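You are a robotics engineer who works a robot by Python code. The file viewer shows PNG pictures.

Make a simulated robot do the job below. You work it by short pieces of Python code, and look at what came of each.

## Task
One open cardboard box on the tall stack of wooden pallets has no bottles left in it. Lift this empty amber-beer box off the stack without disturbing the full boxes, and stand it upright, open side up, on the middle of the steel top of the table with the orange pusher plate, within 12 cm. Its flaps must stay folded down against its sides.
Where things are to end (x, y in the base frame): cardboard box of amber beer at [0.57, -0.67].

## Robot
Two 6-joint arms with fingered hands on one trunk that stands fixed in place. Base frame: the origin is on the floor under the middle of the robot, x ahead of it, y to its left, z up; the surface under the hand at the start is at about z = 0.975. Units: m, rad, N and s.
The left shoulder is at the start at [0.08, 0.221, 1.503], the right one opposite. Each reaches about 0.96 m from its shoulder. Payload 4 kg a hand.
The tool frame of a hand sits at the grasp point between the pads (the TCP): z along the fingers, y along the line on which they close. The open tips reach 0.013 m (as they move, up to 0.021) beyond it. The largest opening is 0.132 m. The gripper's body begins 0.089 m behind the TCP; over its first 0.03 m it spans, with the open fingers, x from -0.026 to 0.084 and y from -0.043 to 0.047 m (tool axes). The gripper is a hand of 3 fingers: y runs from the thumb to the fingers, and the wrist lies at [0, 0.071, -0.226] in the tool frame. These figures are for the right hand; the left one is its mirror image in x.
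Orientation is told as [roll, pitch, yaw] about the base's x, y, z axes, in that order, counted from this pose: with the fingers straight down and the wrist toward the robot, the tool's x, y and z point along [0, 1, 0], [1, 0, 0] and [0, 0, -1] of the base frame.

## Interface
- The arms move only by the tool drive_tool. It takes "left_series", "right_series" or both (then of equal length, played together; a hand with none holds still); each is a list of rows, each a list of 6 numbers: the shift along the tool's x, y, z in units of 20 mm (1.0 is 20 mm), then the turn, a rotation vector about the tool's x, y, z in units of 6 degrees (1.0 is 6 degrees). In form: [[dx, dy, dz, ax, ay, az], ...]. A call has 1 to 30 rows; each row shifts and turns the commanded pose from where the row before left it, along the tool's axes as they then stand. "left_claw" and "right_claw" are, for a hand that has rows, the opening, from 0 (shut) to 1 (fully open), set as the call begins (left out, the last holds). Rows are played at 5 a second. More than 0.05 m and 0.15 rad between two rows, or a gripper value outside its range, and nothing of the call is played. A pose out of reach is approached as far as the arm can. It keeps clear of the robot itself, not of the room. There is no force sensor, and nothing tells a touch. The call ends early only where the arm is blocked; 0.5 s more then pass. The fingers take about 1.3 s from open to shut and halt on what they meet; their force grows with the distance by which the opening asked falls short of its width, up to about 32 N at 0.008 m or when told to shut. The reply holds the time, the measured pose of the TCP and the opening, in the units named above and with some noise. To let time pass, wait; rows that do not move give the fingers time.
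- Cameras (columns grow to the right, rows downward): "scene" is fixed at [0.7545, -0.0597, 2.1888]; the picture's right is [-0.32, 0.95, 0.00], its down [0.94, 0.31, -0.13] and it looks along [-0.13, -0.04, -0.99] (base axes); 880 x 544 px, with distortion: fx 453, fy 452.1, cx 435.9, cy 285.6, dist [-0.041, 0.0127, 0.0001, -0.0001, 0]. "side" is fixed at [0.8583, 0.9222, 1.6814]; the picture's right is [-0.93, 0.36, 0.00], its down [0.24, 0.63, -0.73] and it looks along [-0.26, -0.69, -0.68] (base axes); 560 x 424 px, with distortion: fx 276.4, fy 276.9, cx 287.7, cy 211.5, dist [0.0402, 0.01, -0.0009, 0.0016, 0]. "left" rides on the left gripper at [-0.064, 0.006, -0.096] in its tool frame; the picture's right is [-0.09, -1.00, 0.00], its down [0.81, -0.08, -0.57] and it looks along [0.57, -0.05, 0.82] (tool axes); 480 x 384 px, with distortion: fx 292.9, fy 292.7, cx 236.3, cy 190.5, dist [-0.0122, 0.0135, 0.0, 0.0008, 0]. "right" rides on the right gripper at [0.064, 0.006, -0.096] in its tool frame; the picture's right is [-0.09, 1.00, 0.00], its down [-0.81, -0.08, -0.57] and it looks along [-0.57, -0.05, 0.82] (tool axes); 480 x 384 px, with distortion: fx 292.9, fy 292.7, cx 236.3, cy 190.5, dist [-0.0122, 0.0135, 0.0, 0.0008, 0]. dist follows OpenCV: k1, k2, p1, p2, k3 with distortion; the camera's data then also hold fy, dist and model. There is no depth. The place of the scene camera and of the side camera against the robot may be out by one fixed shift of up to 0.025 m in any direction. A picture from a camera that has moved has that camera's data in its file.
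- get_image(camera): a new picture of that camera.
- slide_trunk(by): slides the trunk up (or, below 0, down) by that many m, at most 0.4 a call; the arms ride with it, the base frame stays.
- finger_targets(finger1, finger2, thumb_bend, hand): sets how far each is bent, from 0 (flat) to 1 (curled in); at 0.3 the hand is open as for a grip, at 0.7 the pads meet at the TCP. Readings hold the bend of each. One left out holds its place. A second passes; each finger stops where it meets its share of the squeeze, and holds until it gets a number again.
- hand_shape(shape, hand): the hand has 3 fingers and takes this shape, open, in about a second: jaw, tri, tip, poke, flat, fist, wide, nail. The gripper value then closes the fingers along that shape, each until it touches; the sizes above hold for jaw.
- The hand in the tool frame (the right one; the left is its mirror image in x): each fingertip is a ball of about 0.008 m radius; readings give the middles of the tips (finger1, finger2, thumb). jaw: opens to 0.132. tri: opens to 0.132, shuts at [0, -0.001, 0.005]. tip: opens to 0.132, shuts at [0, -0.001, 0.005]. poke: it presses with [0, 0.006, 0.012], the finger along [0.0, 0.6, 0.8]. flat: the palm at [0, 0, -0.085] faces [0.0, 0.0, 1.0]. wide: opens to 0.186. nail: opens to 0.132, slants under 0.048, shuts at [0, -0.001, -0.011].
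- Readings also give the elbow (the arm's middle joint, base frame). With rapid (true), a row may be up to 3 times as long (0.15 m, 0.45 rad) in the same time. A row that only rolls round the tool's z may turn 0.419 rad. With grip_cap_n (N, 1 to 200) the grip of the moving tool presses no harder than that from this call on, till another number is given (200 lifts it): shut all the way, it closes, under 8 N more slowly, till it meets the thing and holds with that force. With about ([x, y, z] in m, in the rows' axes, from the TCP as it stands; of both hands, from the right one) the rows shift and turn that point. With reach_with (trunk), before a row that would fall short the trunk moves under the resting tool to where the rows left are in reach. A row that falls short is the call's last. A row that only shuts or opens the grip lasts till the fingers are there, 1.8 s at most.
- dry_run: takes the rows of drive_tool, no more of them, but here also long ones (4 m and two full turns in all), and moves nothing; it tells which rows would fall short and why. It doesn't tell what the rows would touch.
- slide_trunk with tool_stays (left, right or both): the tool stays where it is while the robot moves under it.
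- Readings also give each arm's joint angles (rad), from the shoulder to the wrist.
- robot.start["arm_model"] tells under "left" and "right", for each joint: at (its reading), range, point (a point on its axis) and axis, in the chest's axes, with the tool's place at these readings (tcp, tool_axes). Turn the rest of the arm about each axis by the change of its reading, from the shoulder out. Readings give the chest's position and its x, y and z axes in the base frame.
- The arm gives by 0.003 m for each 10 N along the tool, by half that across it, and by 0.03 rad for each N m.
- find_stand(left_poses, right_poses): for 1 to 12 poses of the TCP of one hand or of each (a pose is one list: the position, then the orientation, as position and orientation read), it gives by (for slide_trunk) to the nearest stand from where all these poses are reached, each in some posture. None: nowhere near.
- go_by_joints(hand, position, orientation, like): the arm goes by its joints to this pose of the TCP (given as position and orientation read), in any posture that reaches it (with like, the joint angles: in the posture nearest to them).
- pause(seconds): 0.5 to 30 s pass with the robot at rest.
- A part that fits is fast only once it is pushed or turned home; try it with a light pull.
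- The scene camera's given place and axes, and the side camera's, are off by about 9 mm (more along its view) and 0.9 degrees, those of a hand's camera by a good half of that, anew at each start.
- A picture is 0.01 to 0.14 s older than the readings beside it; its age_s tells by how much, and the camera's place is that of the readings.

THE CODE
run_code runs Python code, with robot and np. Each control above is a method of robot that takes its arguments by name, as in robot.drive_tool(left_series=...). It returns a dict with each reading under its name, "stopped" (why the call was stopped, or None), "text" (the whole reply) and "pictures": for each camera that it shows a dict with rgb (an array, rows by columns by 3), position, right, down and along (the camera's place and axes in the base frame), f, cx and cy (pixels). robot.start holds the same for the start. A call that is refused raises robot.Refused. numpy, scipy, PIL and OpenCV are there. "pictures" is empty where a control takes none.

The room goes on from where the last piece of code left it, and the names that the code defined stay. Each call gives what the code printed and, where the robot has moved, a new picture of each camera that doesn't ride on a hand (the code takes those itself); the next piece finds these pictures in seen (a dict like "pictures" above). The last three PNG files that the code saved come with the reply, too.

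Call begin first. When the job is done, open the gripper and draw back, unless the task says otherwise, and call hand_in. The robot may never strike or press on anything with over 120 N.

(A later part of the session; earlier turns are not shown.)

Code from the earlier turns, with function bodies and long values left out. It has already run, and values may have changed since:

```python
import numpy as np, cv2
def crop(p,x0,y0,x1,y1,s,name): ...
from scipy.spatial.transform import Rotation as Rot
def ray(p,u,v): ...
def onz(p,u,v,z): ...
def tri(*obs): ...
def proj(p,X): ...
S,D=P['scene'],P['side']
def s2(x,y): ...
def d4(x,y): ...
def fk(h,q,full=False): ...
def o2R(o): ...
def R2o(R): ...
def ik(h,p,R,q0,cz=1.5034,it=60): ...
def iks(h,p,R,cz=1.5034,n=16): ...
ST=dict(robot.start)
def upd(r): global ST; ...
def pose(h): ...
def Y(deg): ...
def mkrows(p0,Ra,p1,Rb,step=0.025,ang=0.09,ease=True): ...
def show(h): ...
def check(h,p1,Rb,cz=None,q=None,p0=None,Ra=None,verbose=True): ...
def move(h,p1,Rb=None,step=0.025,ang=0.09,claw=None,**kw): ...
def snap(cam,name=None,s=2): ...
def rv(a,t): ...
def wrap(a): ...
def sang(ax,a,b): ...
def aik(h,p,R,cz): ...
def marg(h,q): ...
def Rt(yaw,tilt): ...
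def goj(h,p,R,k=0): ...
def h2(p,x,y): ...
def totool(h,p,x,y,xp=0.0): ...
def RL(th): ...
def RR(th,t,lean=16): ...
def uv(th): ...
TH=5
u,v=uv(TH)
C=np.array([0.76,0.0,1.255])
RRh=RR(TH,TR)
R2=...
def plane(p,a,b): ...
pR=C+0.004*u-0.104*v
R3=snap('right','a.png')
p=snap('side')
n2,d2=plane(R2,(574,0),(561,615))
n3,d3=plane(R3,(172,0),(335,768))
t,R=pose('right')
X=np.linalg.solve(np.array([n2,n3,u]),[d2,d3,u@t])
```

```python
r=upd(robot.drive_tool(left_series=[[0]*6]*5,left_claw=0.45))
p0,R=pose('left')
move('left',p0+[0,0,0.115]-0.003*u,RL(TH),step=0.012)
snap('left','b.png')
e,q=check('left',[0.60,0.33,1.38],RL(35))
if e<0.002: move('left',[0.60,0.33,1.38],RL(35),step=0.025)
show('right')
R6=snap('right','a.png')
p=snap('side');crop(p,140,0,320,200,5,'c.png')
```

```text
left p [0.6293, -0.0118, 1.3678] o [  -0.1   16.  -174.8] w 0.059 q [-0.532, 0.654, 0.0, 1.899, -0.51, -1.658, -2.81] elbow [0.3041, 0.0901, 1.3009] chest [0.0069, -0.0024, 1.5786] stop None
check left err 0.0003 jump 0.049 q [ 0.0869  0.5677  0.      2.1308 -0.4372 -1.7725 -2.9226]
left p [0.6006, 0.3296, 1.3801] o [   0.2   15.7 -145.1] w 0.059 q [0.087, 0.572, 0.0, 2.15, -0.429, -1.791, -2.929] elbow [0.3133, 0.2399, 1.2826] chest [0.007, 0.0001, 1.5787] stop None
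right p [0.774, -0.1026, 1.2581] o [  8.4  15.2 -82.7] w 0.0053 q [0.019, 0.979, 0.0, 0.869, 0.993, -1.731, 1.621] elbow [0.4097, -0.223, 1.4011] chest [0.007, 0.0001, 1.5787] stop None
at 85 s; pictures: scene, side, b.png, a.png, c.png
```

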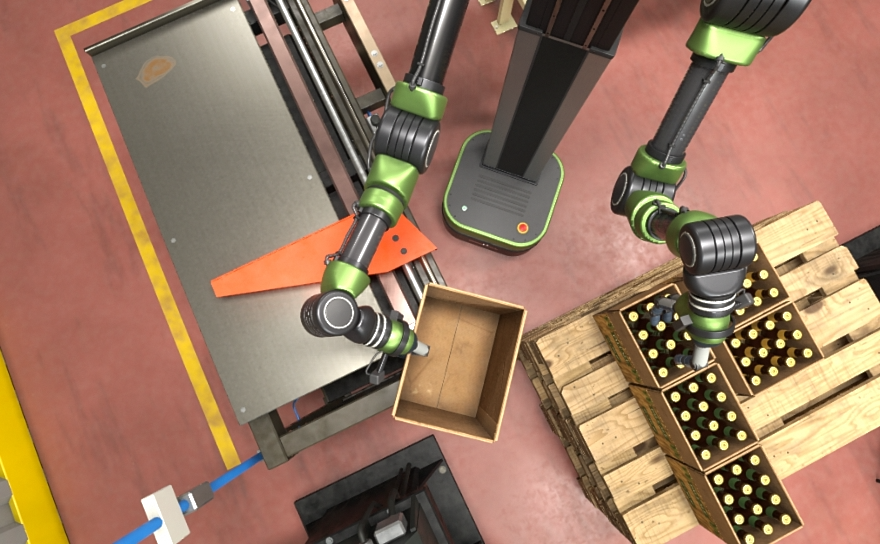

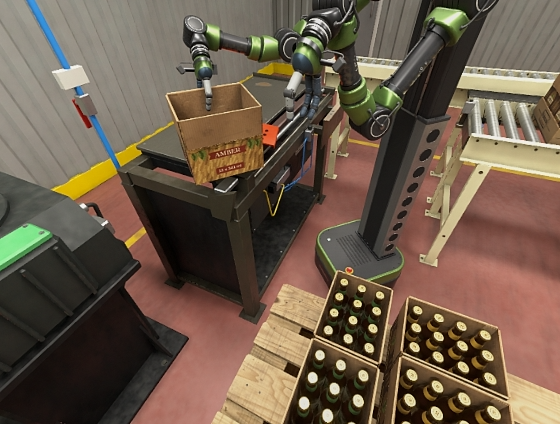

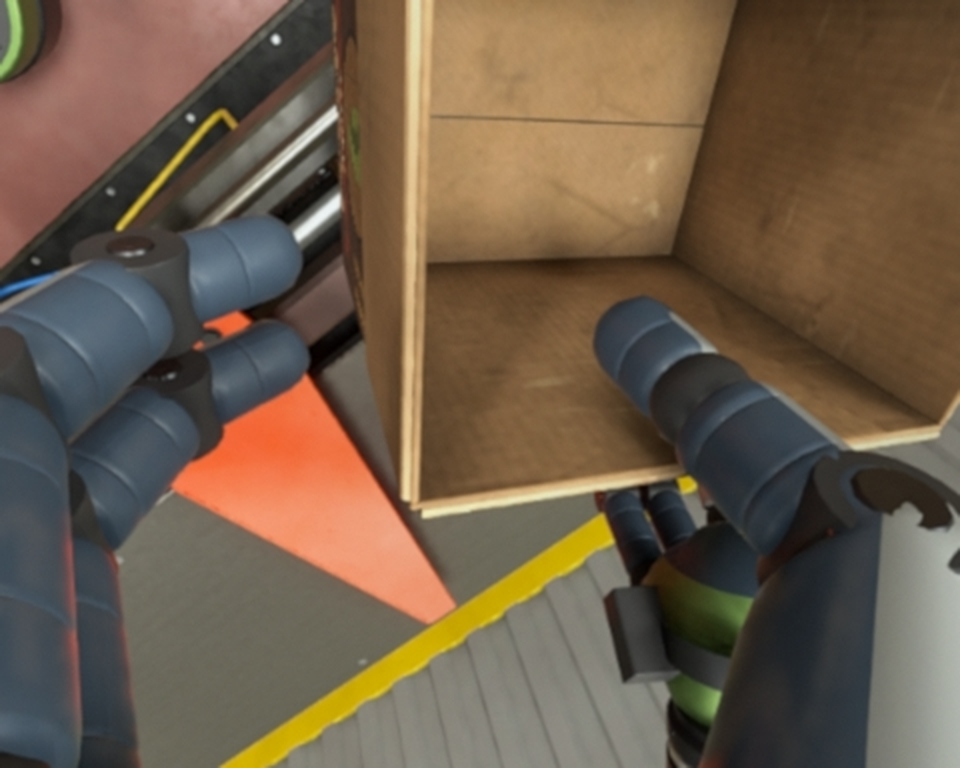

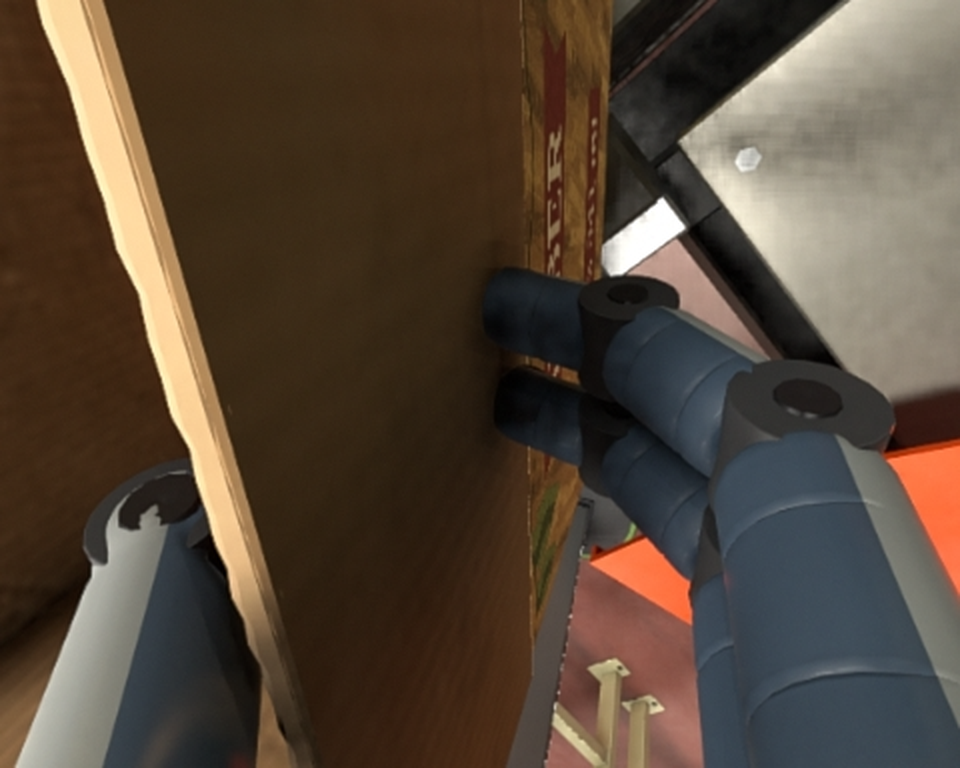

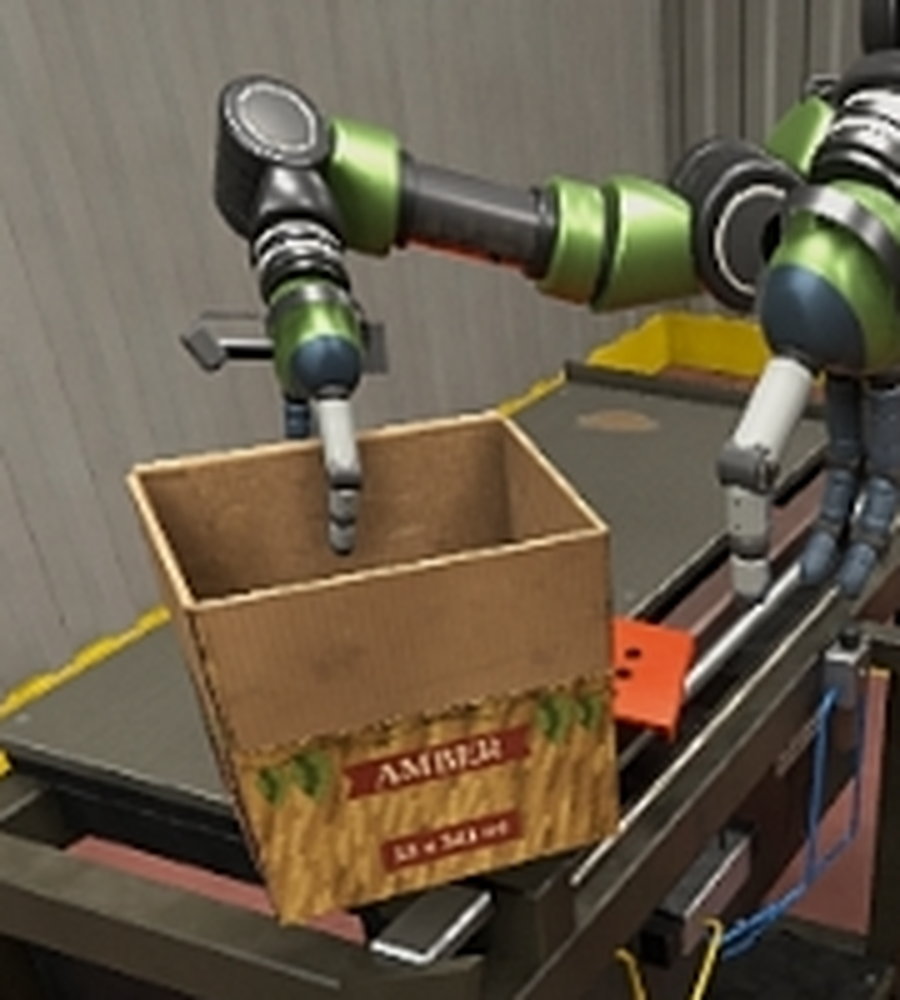

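```python
SD=p
SC=snap('scene');crop(SC,340,240,560,460,4,'a.png')
R7=snap('right');print(np.abs(R7['rgb'].astype(int)-R6['rgb']).mean())
```

```text
4.761669921875
at 85 s; pictures: a.png
```

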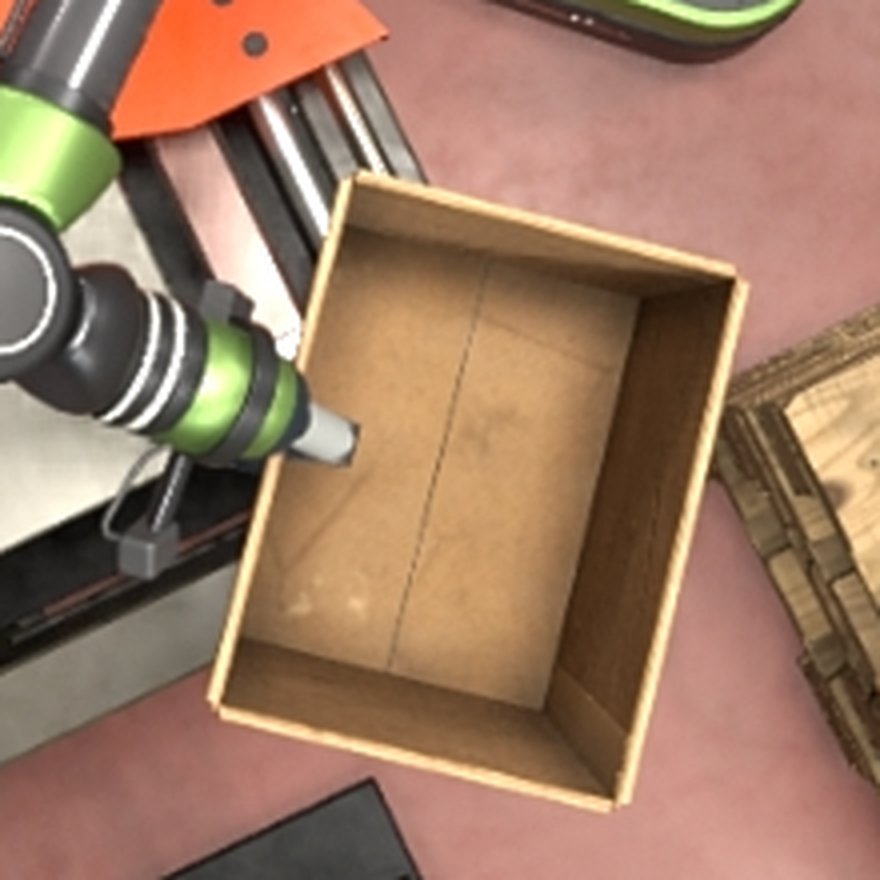

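```python
from scipy.optimize import least_squares
a,b,H=0.126,0.095,0.238
rim={'A':[-a,-b,0],'B':[-a,b,0],'C':[a,b,0],'D':[a,-b,0]}
fl={k:[np.sign(x[0])*(a-.002),np.sign(x[1])*(b-.002),-H+0.004] for k,x in rim.items()}
bot={k:[np.sign(x[0])*(a+.002),np.sign(x[1])*(b+.002),-H] for k,x in rim.items()}
def cp(x0,y0,s,x,y): return [x0+x/s-.5,y0+y/s-.5]
def fitbox(obs,x0):
    def f(x):
        R=Rot.from_euler('xyz',x[3:6]).as_matrix()
        return np.concatenate([proj(c,x[:3]+R@np.array(X)+(x[6:9] if i else 0))[0]-np.array(q) for i,c,X,q in obs]+[x[6:9]*50])
    s=least_squares(f,np.r_[x0,0,0,0]);return s.x,np.sqrt(np.mean(s.fun**2))
obs=[(0,SC,rim[k],cp(340,240,4,*q)) for k,q in dict(A=(353,180),B=(737,279),C=(617,802),D=(218,707)).items()]
obs+=[(0,SC,fl[k],cp(340,240,4,*q)) for k,q in dict(A=(347,226),B=(640,298),C=(543,711)).items()]
obs+=[(1,SD,rim[k],cp(140,0,5,*q)) for k,q in dict(D=(134,471),A=(500,414),B=(605,528),C=(191,607)).items()]
obs+=[(1,SD,bot[k],cp(140,0,5,*q)) for k,q in dict(B=(617,833),C=(286,924)).items()]
x,e=fitbox(obs,[0.76,0,1.33,0,0,0.08]);print(x[:3],np.degrees(x[3:6]),x[6:],e)
t,R=pose('right')
Rb=Rot.from_euler('xyz',x[3:6]).as_matrix()
Rtb=Rb.T@R   # tool in box frame
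print(np.degrees(R2o(Rtb)),Rb.T@(t-x[:3]))
# levelness of the fixed cameras' frame, from the box as it stood on the pallet
obs0=[(0,S,rim[k],cp(520,330,5,*q)) for k,q in zip('ABCD',[(322,425),(605,282),(810,678),(513,822)])]
obs0+=[(0,S,fl['C'],cp(520,330,5,622,588))]
obs0+=[(1,D,rim[k],cp(170,260,5,*q)) for k,q in zip('ABCD',[(402,185),(667,298),(478,755),(170,573)])]
obs0+=[(1,D,fl['A'],cp(170,260,5,428,343))]
x0,e=fitbox(obs0,[0.83,0.57,0.83,0,0,0.78]);print(x0[:3],np.degrees(x0[3:6]),x0[6:],e)
```

```text
[ 0.7678 -0.0068  1.3298] [-3.2171  0.7272  4.3913] [-0.0069 -0.0072  0.0042] 0.49960050684693297
[  9.3598  18.3572 -86.819 ] [-0.0003 -0.0918 -0.077 ]
[0.8326 0.5687 0.8375] [ 0.0083  0.2894 44.0831] [-0.009   0.0075  0.0046] 0.6361195182663636
at 85 s; pictures: none, as the robot has not moved
```

```python
def Rz(d): return rv([0,0,1],np.radians(d))
def boxpose(c,th,z):
    u,v=uv(th);return np.array([c[0],c[1],z])-0.095*v,Rz(th)@Rtb
wps=[boxpose((0.765,-0.01),4,1.275),boxpose((0.73,-0.36),-24,1.275),boxpose((0.57,-0.67),-45.5,1.275),boxpose((0.57,-0.67),-45.5,1.145)]
pp,RRp=pose('right')
for w in wps:
    print([round(float(marg('right',aik('right',a_,b_,1.579)[0])),2) if aik('right',a_,b_,1.579) else None for a_,b_ in mkrows(pp,RRp,*w)[1]]);pp,RRp=w
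print(aik('right',*wps[-1],1.579)[0])
move('right',*wps[0],step=0.008,ang=0.02)
move('right',*wps[1],step=0.018,ang=0.04)
snap('right','a.png');
```

```text
[0.29, 0.28]
[0.28, 0.27, 0.26, 0.24, 0.23, 0.22, 0.21, 0.2, 0.19, 0.18, 0.18, 0.17, 0.17, 0.17, 0.16, 0.16, 0.16, 0.17]
[0.17, 0.16, 0.15, 0.14, 0.13, 0.11, 0.11, 0.1, 0.09, 0.08, 0.08, 0.08, 0.08, 0.08, 0.09, 0.09, 0.09]
[0.09, 0.1, 0.12, 0.14, 0.17, 0.2, 0.23, 0.26, 0.28]
[ 1.0989  0.9312  0.      0.5954  1.0103 -1.7318  1.2413]
right p [0.7719, -0.1061, 1.2761] o [  9.3  18.7 -83. ] w 0.0053 q [0.042, 0.97, 0.0, 0.915, 1.063, -1.744, 1.651] elbow [0.409, -0.2353, 1.3969] chest [0.007, -0.0, 1.5787] stop None
right p [0.6921, -0.4488, 1.2737] o [   9.6   18.4 -110.8] w 0.0053 q [0.578, 0.82, 0.0, 1.203, 1.098, -1.848, 1.749] elbow [0.3304, -0.3853, 1.3505] chest [0.0065, -0.0016, 1.5783] stop None
at 93 s; pictures: scene, side, a.png
```

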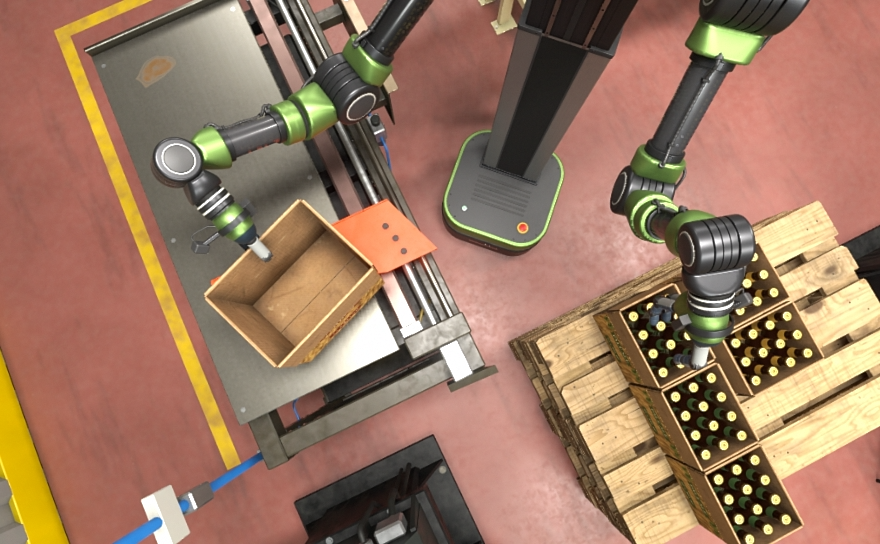

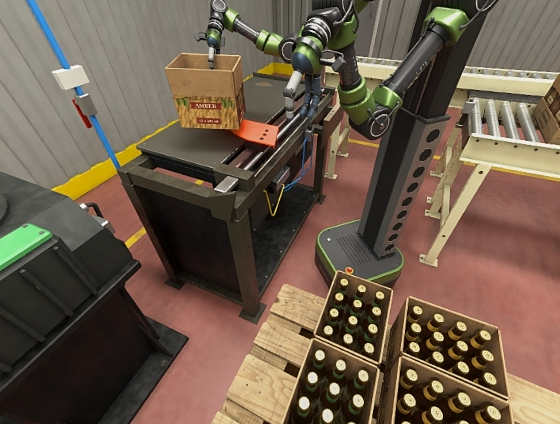

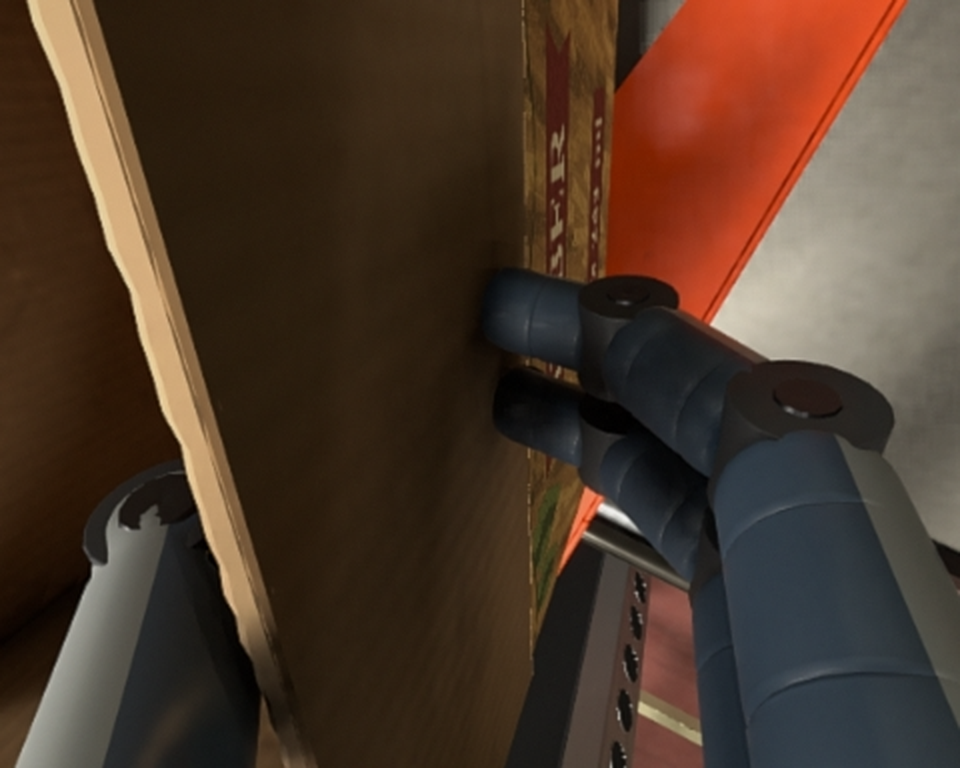

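```python
move('right',*wps[2],step=0.018,ang=0.04)
R8=snap('right','a.png')
SC=snap('scene');crop(SC,110,100,370,320,4,'b.png')
SD=snap('side');crop(SD,160,0,320,160,6,'c.png')
```

```text
right p [0.5016, -0.7358, 1.2762] o [   9.3   18.2 -132.2] w 0.0055 q [1.101, 0.942, 0.0, 0.972, 1.103, -1.927, 1.585] elbow [0.2283, -0.5104, 1.3872] chest [0.0046, -0.0037, 1.5765] stop None
at 98 s; pictures: scene, side, a.png, b.png, c.png
```

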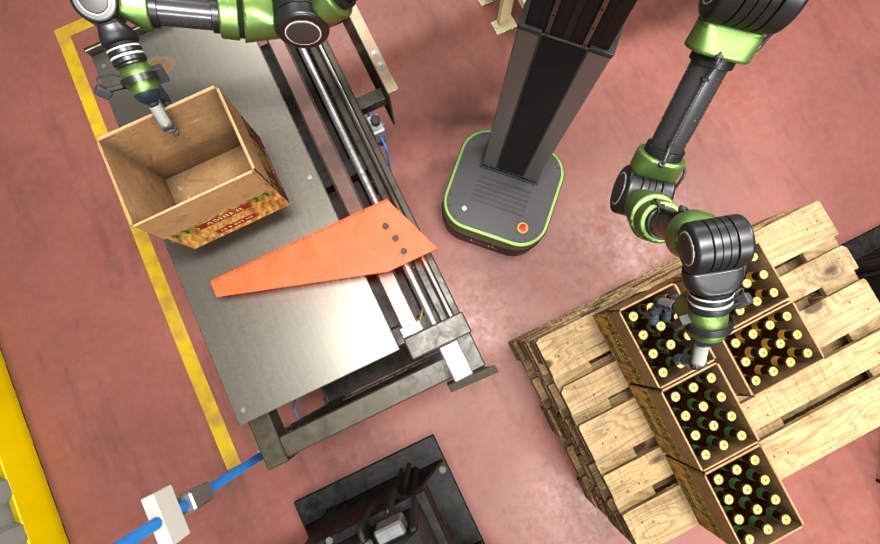

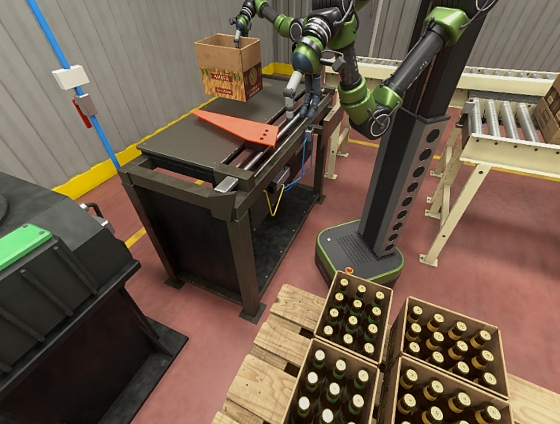

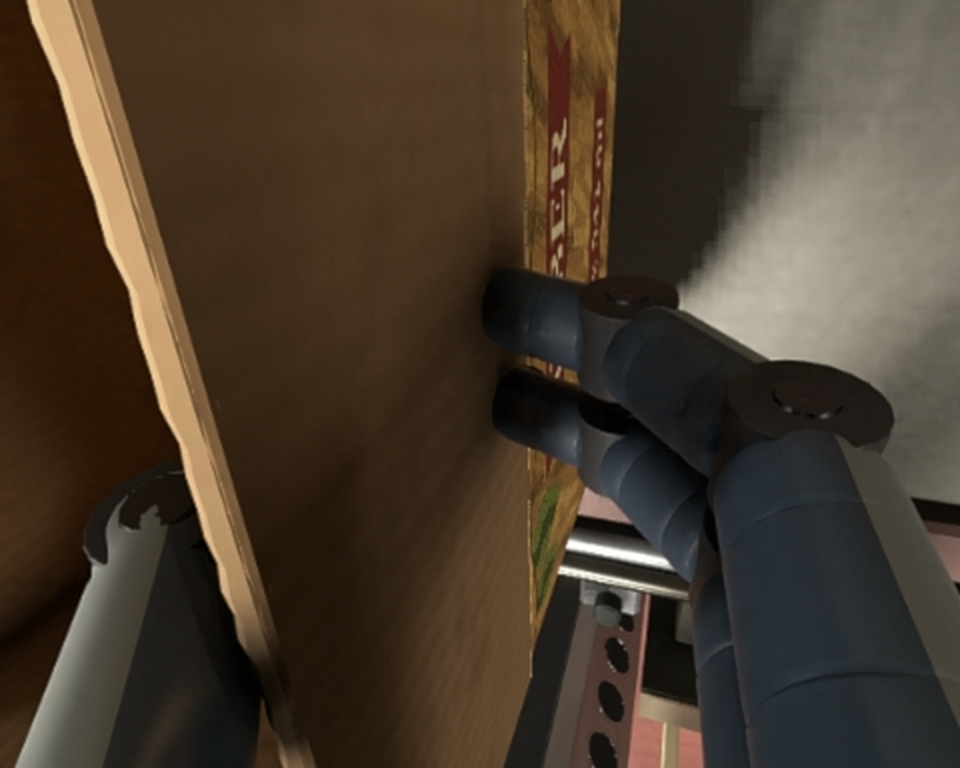

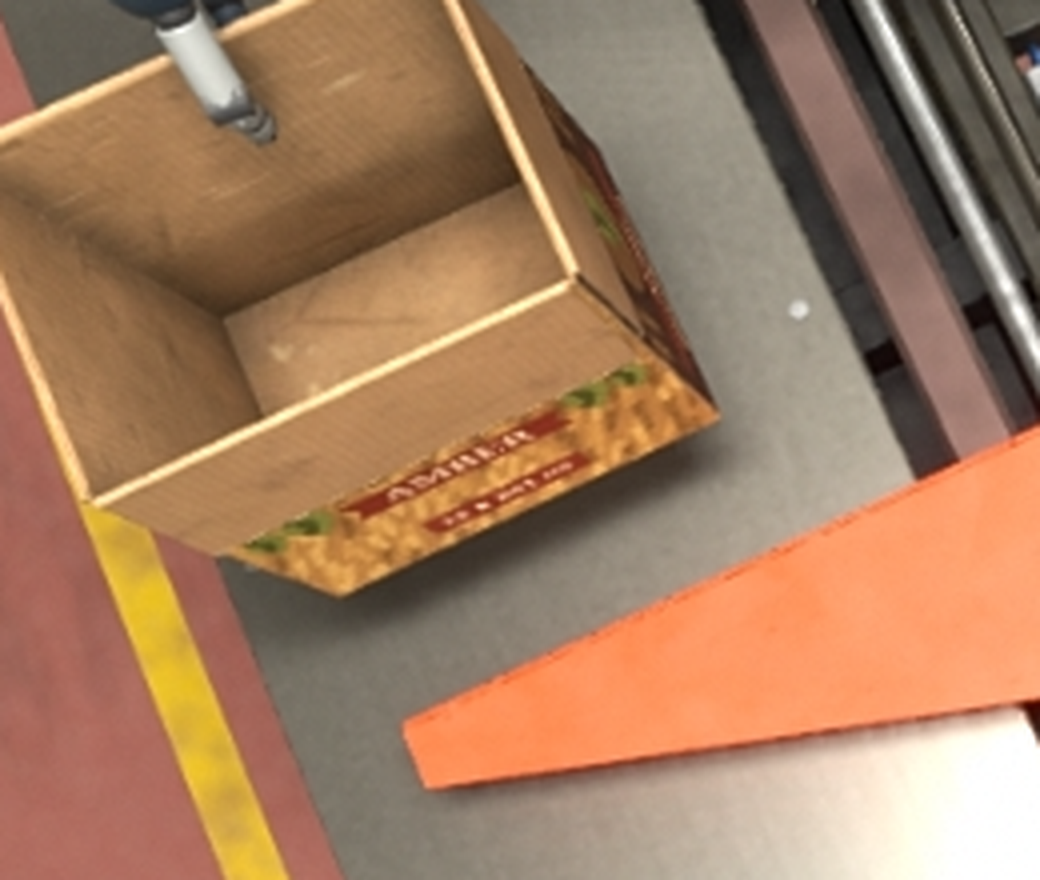

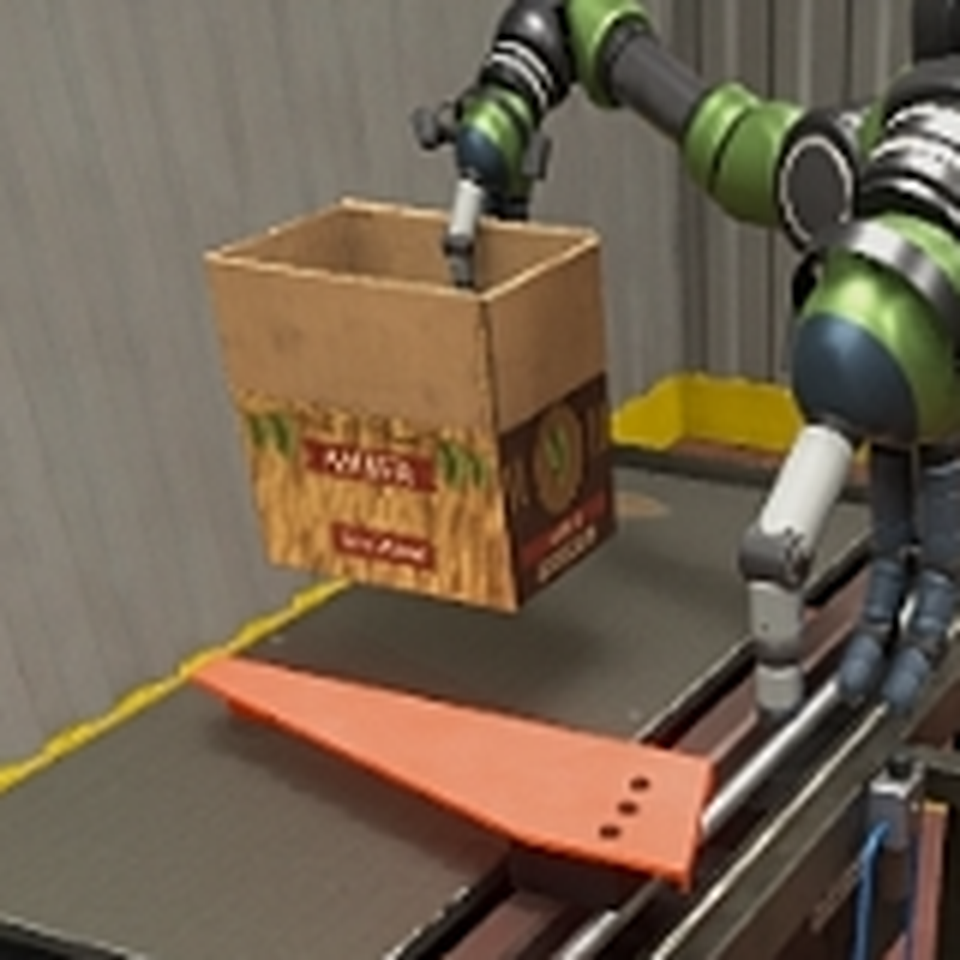

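```python
def T2(s,d): return tri((SC,*cp(110,100,4,*s)),(SD,*cp(160,0,6,*d)))
Bb=T2((719,416),(517,613));Cb=T2((341,599),(270,563));print(Bb,Cb)
print('rim',T2((575,279),(481,296)),T2((92,503),(208,257)))
print('bolt',T2((798,309),(634,714)))
pt=T2((403,724),(220,657));print('pusher',pt)
u,v=uv(-45.5);print('gap',(pt[0]-Cb[0])@v,(np.array([0.4388,-0.3007,1.05])-Bb[0])@v)
```

```text
(array([ 0.541 , -0.5122,  1.1165]), [np.float64(0.0015876706177091419), np.float64(0.0015876706177093117)]) (array([ 0.7227, -0.6898,  1.1202]), [np.float64(0.0025140070501237398), np.float64(0.002514007050123699)])
rim (array([ 0.5457, -0.5031,  1.3559]), [np.float64(0.0007765545379586), np.float64(0.0007765545379586009)]) (array([ 0.7235, -0.6848,  1.3563]), [np.float64(0.0010455889917611893), np.float64(0.001045588991760959)])
bolt (array([ 0.4312, -0.5377,  0.999 ]), [np.float64(0.003881377724016529), np.float64(0.0038813777240163673)])
pusher (array([ 0.7847, -0.6581,  1.056 ]), [np.float64(0.0037561887392973748), np.float64(0.0037561887392973023)])
gap 0.06643712160106682 0.07539296473505754
at 98 s; pictures: none, as the robot has not moved
```

```python
pf,Rf=boxpose((0.57,-0.67),-45.5,1.17)
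move('right',pf,Rf,step=0.012)
R9=snap('right','a.png')
SC=snap('scene');crop(SC,110,100,370,320,4,'b.png')
SD=snap('side');crop(SD,160,0,320,160,6,'c.png')
```

```text
right p [0.5014, -0.7355, 1.1695] o [   9.3   18.2 -132.2] w 0.0055 q [1.1, 0.902, 0.0, 0.737, 1.03, -1.792, 1.333] elbow [0.2257, -0.5043, 1.3742] chest [0.0047, -0.0037, 1.5765] stop None
at 100 s; pictures: scene, side, a.png, b.png, c.png
```

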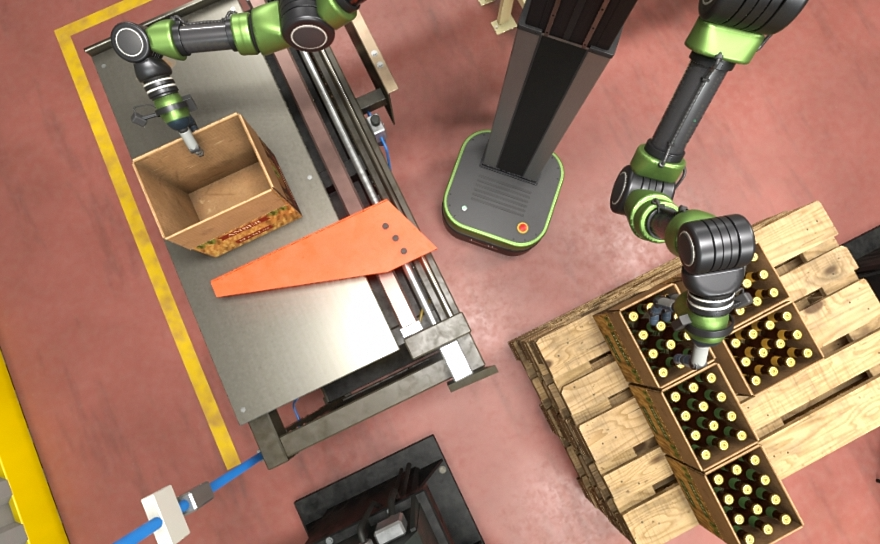

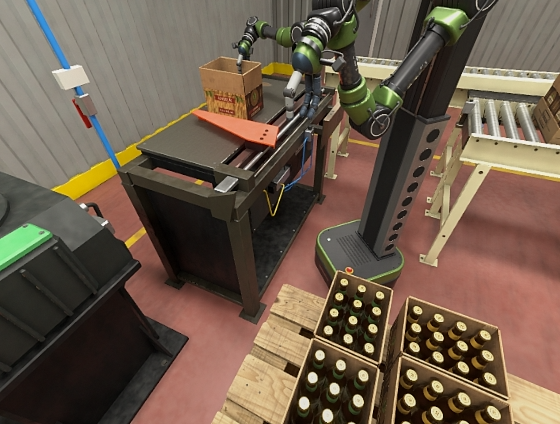

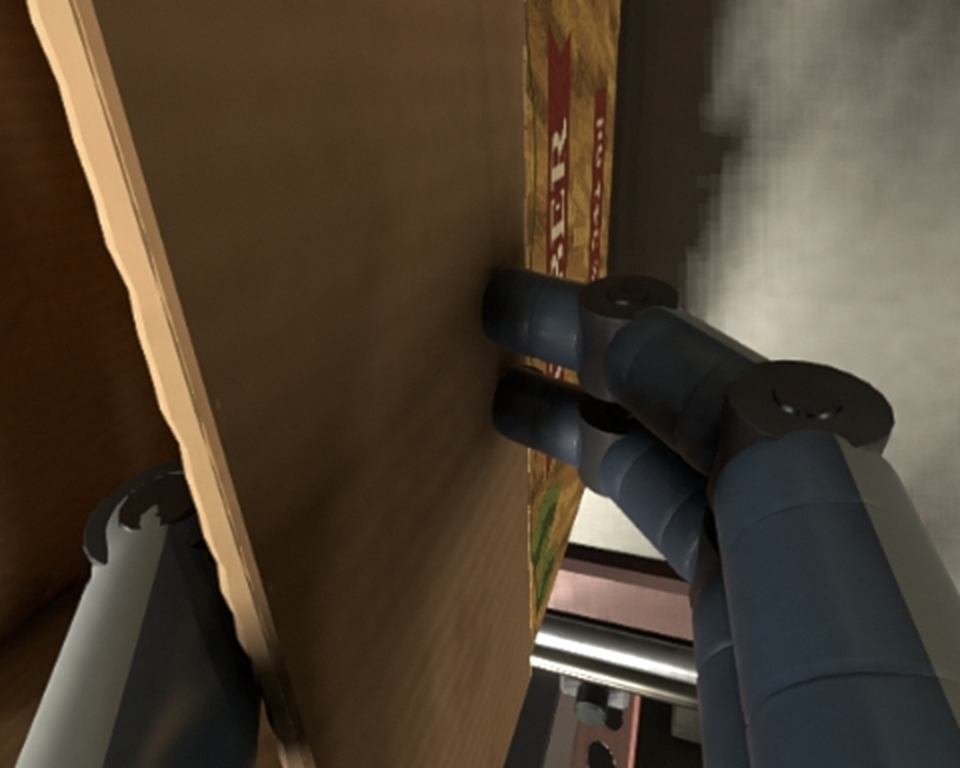

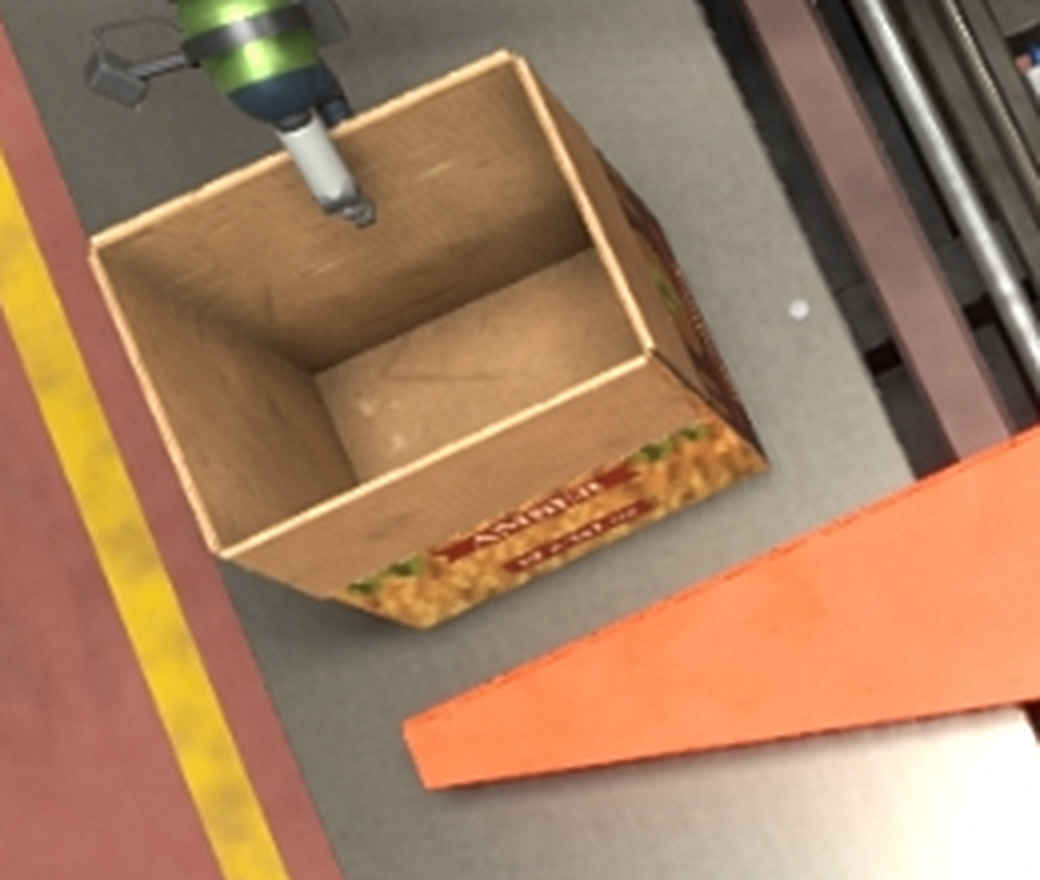

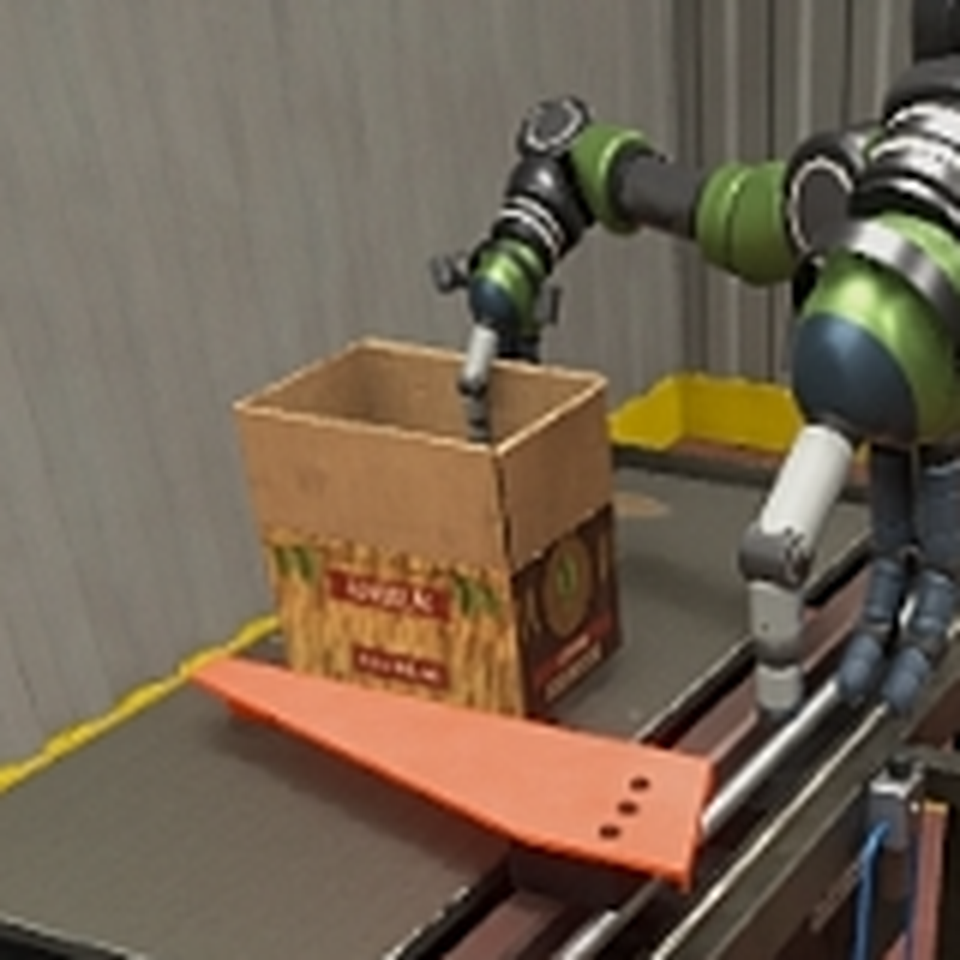

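```python
def rimpos(p):
    g=p['rgb'].astype(float).mean(2);out=[]
    for r0,c0,c1 in((20,0,110),(100,20,140)):
        l=g[r0-4:r0+4,c0:c1].mean(0);w=np.clip(l-(l.max()+np.median(l))/2,0,None);out.append(c0+(w*np.arange(len(l))).sum()/w.sum())
    return np.array(out)
ref=rimpos(R9);print(ref)
t,R=pose('right')
dn=[float(x) for x in np.r_[R.T@np.array([0,0,-0.003])/0.02,0,0,0]]
for i in range(8):
    upd(robot.drive_tool(right_series=[dn,[0]*6]))
    pic=snap('right');d=rimpos(pic)-ref
    print(i,ST['right_position'],np.degrees(ST['right_orientation']).round(1),d,ST['right_fingertips'][2],ST['stopped'])
    if np.abs(d).max()>2: break
snap('right','a.png')
SC=snap('scene');crop(SC,110,100,370,320,4,'b.png')
SD=snap('side');crop(SD,160,0,320,160,6,'c.png')
```

```text
[29.104  54.9711]
0 [0.5029, -0.735, 1.1659] [   9.3   18.2 -132.2] [-0.2193 -0.2458] [0.0, -0.0077, 0.0029] None
1 [0.5021, -0.737, 1.1635] [   9.3   18.2 -132.2] [-0.139 -0.135] [0.0, -0.0077, 0.0029] None
2 [0.5031, -0.7362, 1.1603] [   9.2   18.2 -132.1] [-0.3532 -0.4128] [0.0, -0.0077, 0.0029] None
3 [0.5035, -0.7342, 1.1567] [   9.2   18.2 -132.1] [-0.0219  0.0938] [0.0, -0.0077, 0.0029] None
4 [0.503, -0.7354, 1.1542] [   9.3   18.2 -132. ] [1.3801 0.8271] [0.0, -0.0077, 0.0029] None
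5 [0.502, -0.7341, 1.151] [   9.3   18.3 -132.1] [6.6886 5.1139] [0.0, -0.0077, 0.0029] None
at 104 s; pictures: scene, side, a.png, b.png, c.png
```

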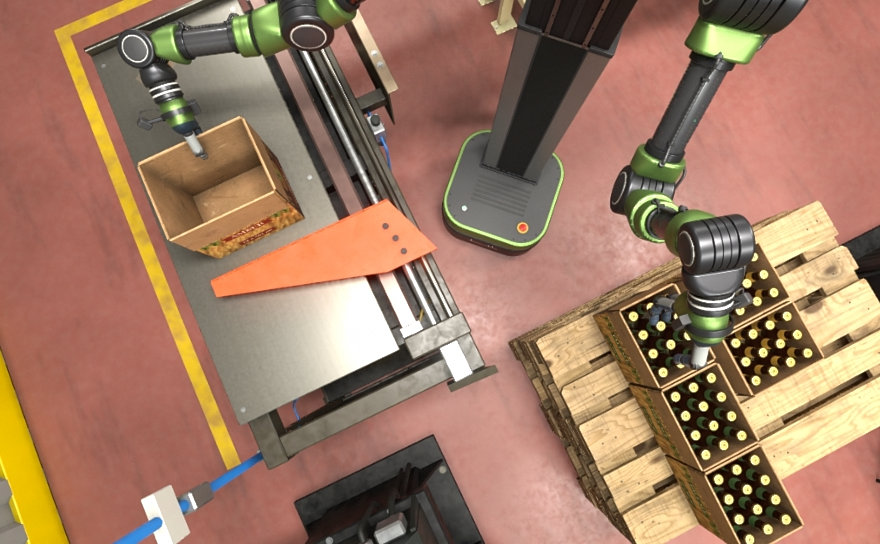

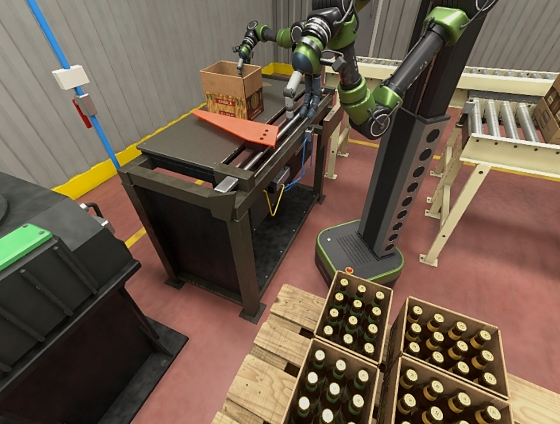

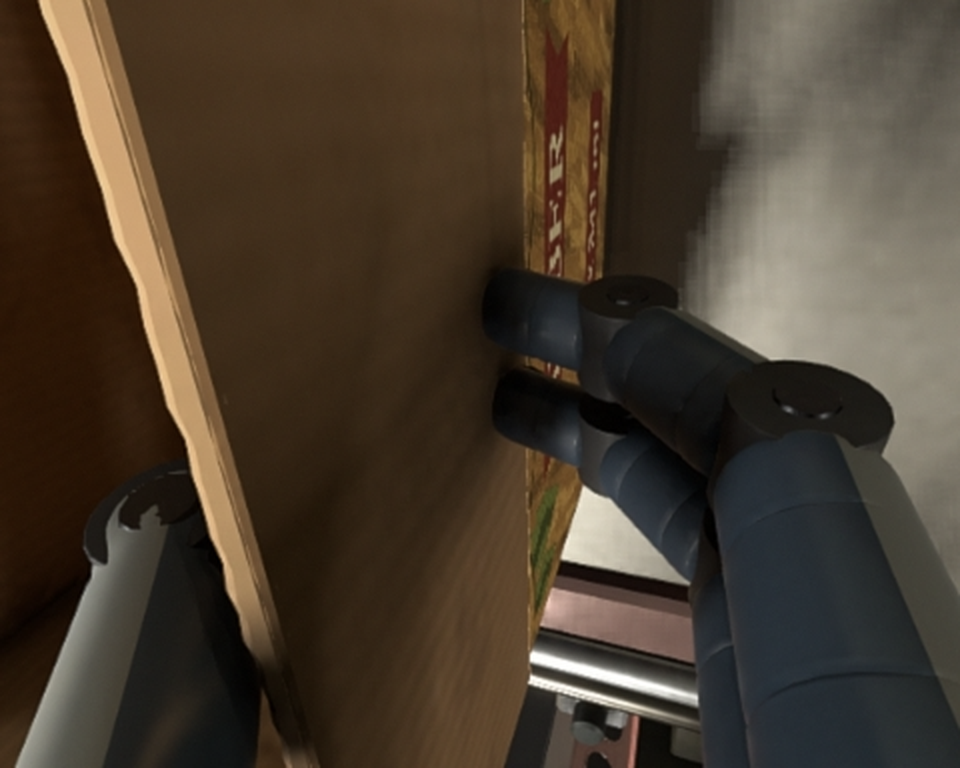

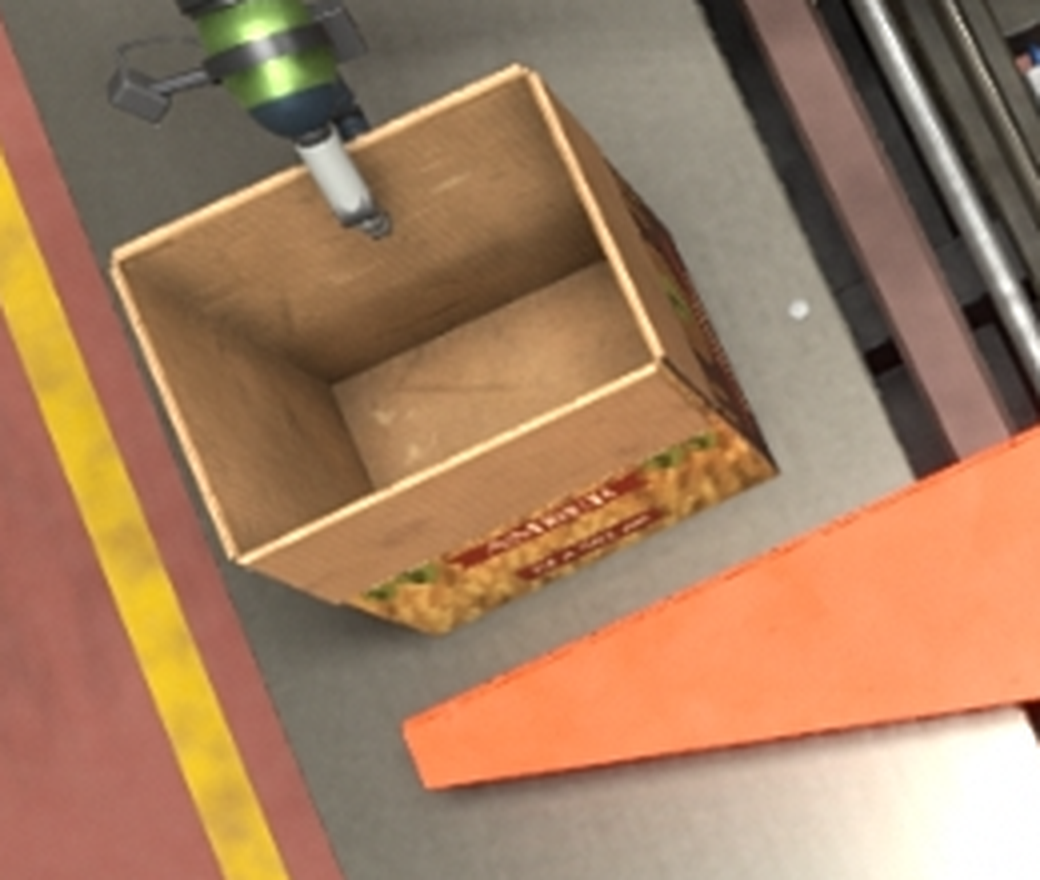

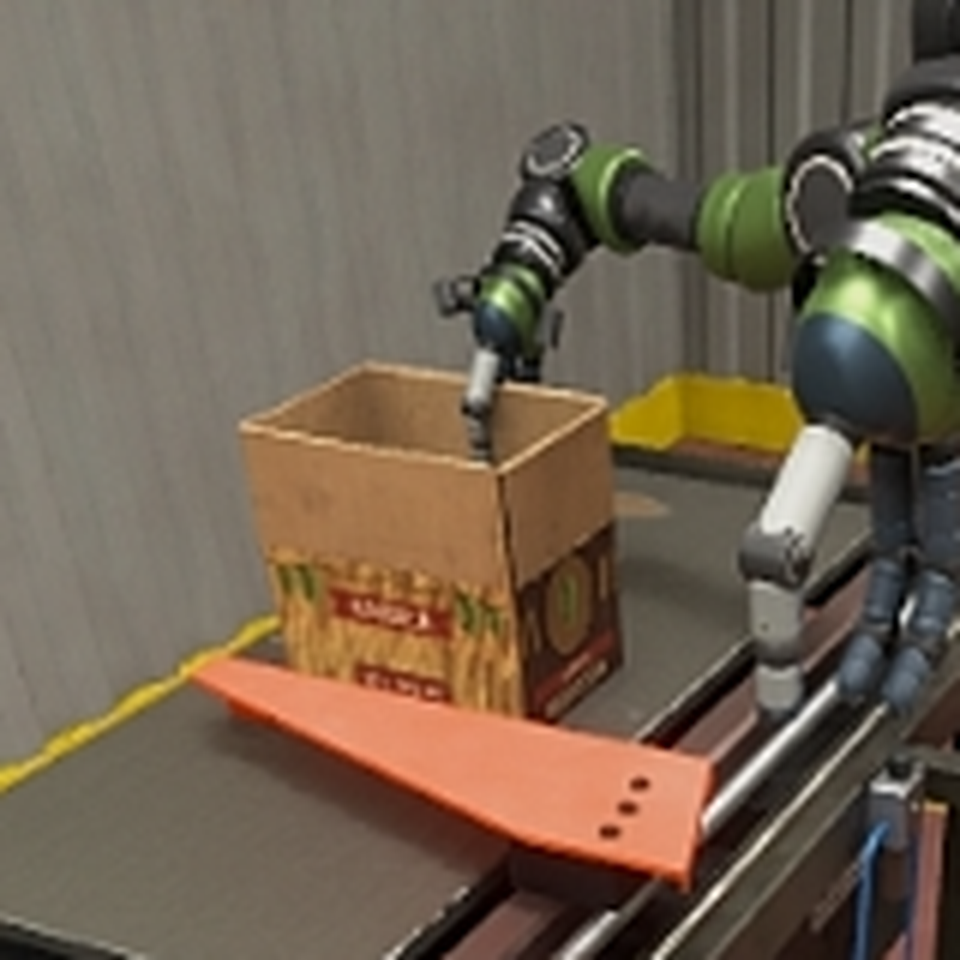

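```python
upd(robot.drive_tool(right_series=[[0]*6]*5,right_claw=0.15))
upd(robot.drive_tool(right_series=[[0]*6]*5,right_claw=0.5));show('right')
snap('right','a.png')
t,R=pose('right')
move('right',t+[0,0,0.125],R,step=0.012)
R10=snap('right','b.png')
```

```text
right p [0.5019, -0.7341, 1.1509] o [   9.3   18.6 -132.1] w 0.0657 q [1.101, 0.911, 0.0, 0.663, 1.025, -1.761, 1.278] elbow [0.2253, -0.503, 1.3789] chest [0.0044, -0.0033, 1.5765] stop None
right p [0.5018, -0.7348, 1.2764] o [   9.3   18.6 -132.1] w 0.0657 q [1.101, 0.944, 0.0, 0.965, 1.107, -1.923, 1.581] elbow [0.228, -0.5082, 1.3887] chest [0.0044, -0.0033, 1.5765] stop None
at 111 s; pictures: scene, side, a.png, b.png
```

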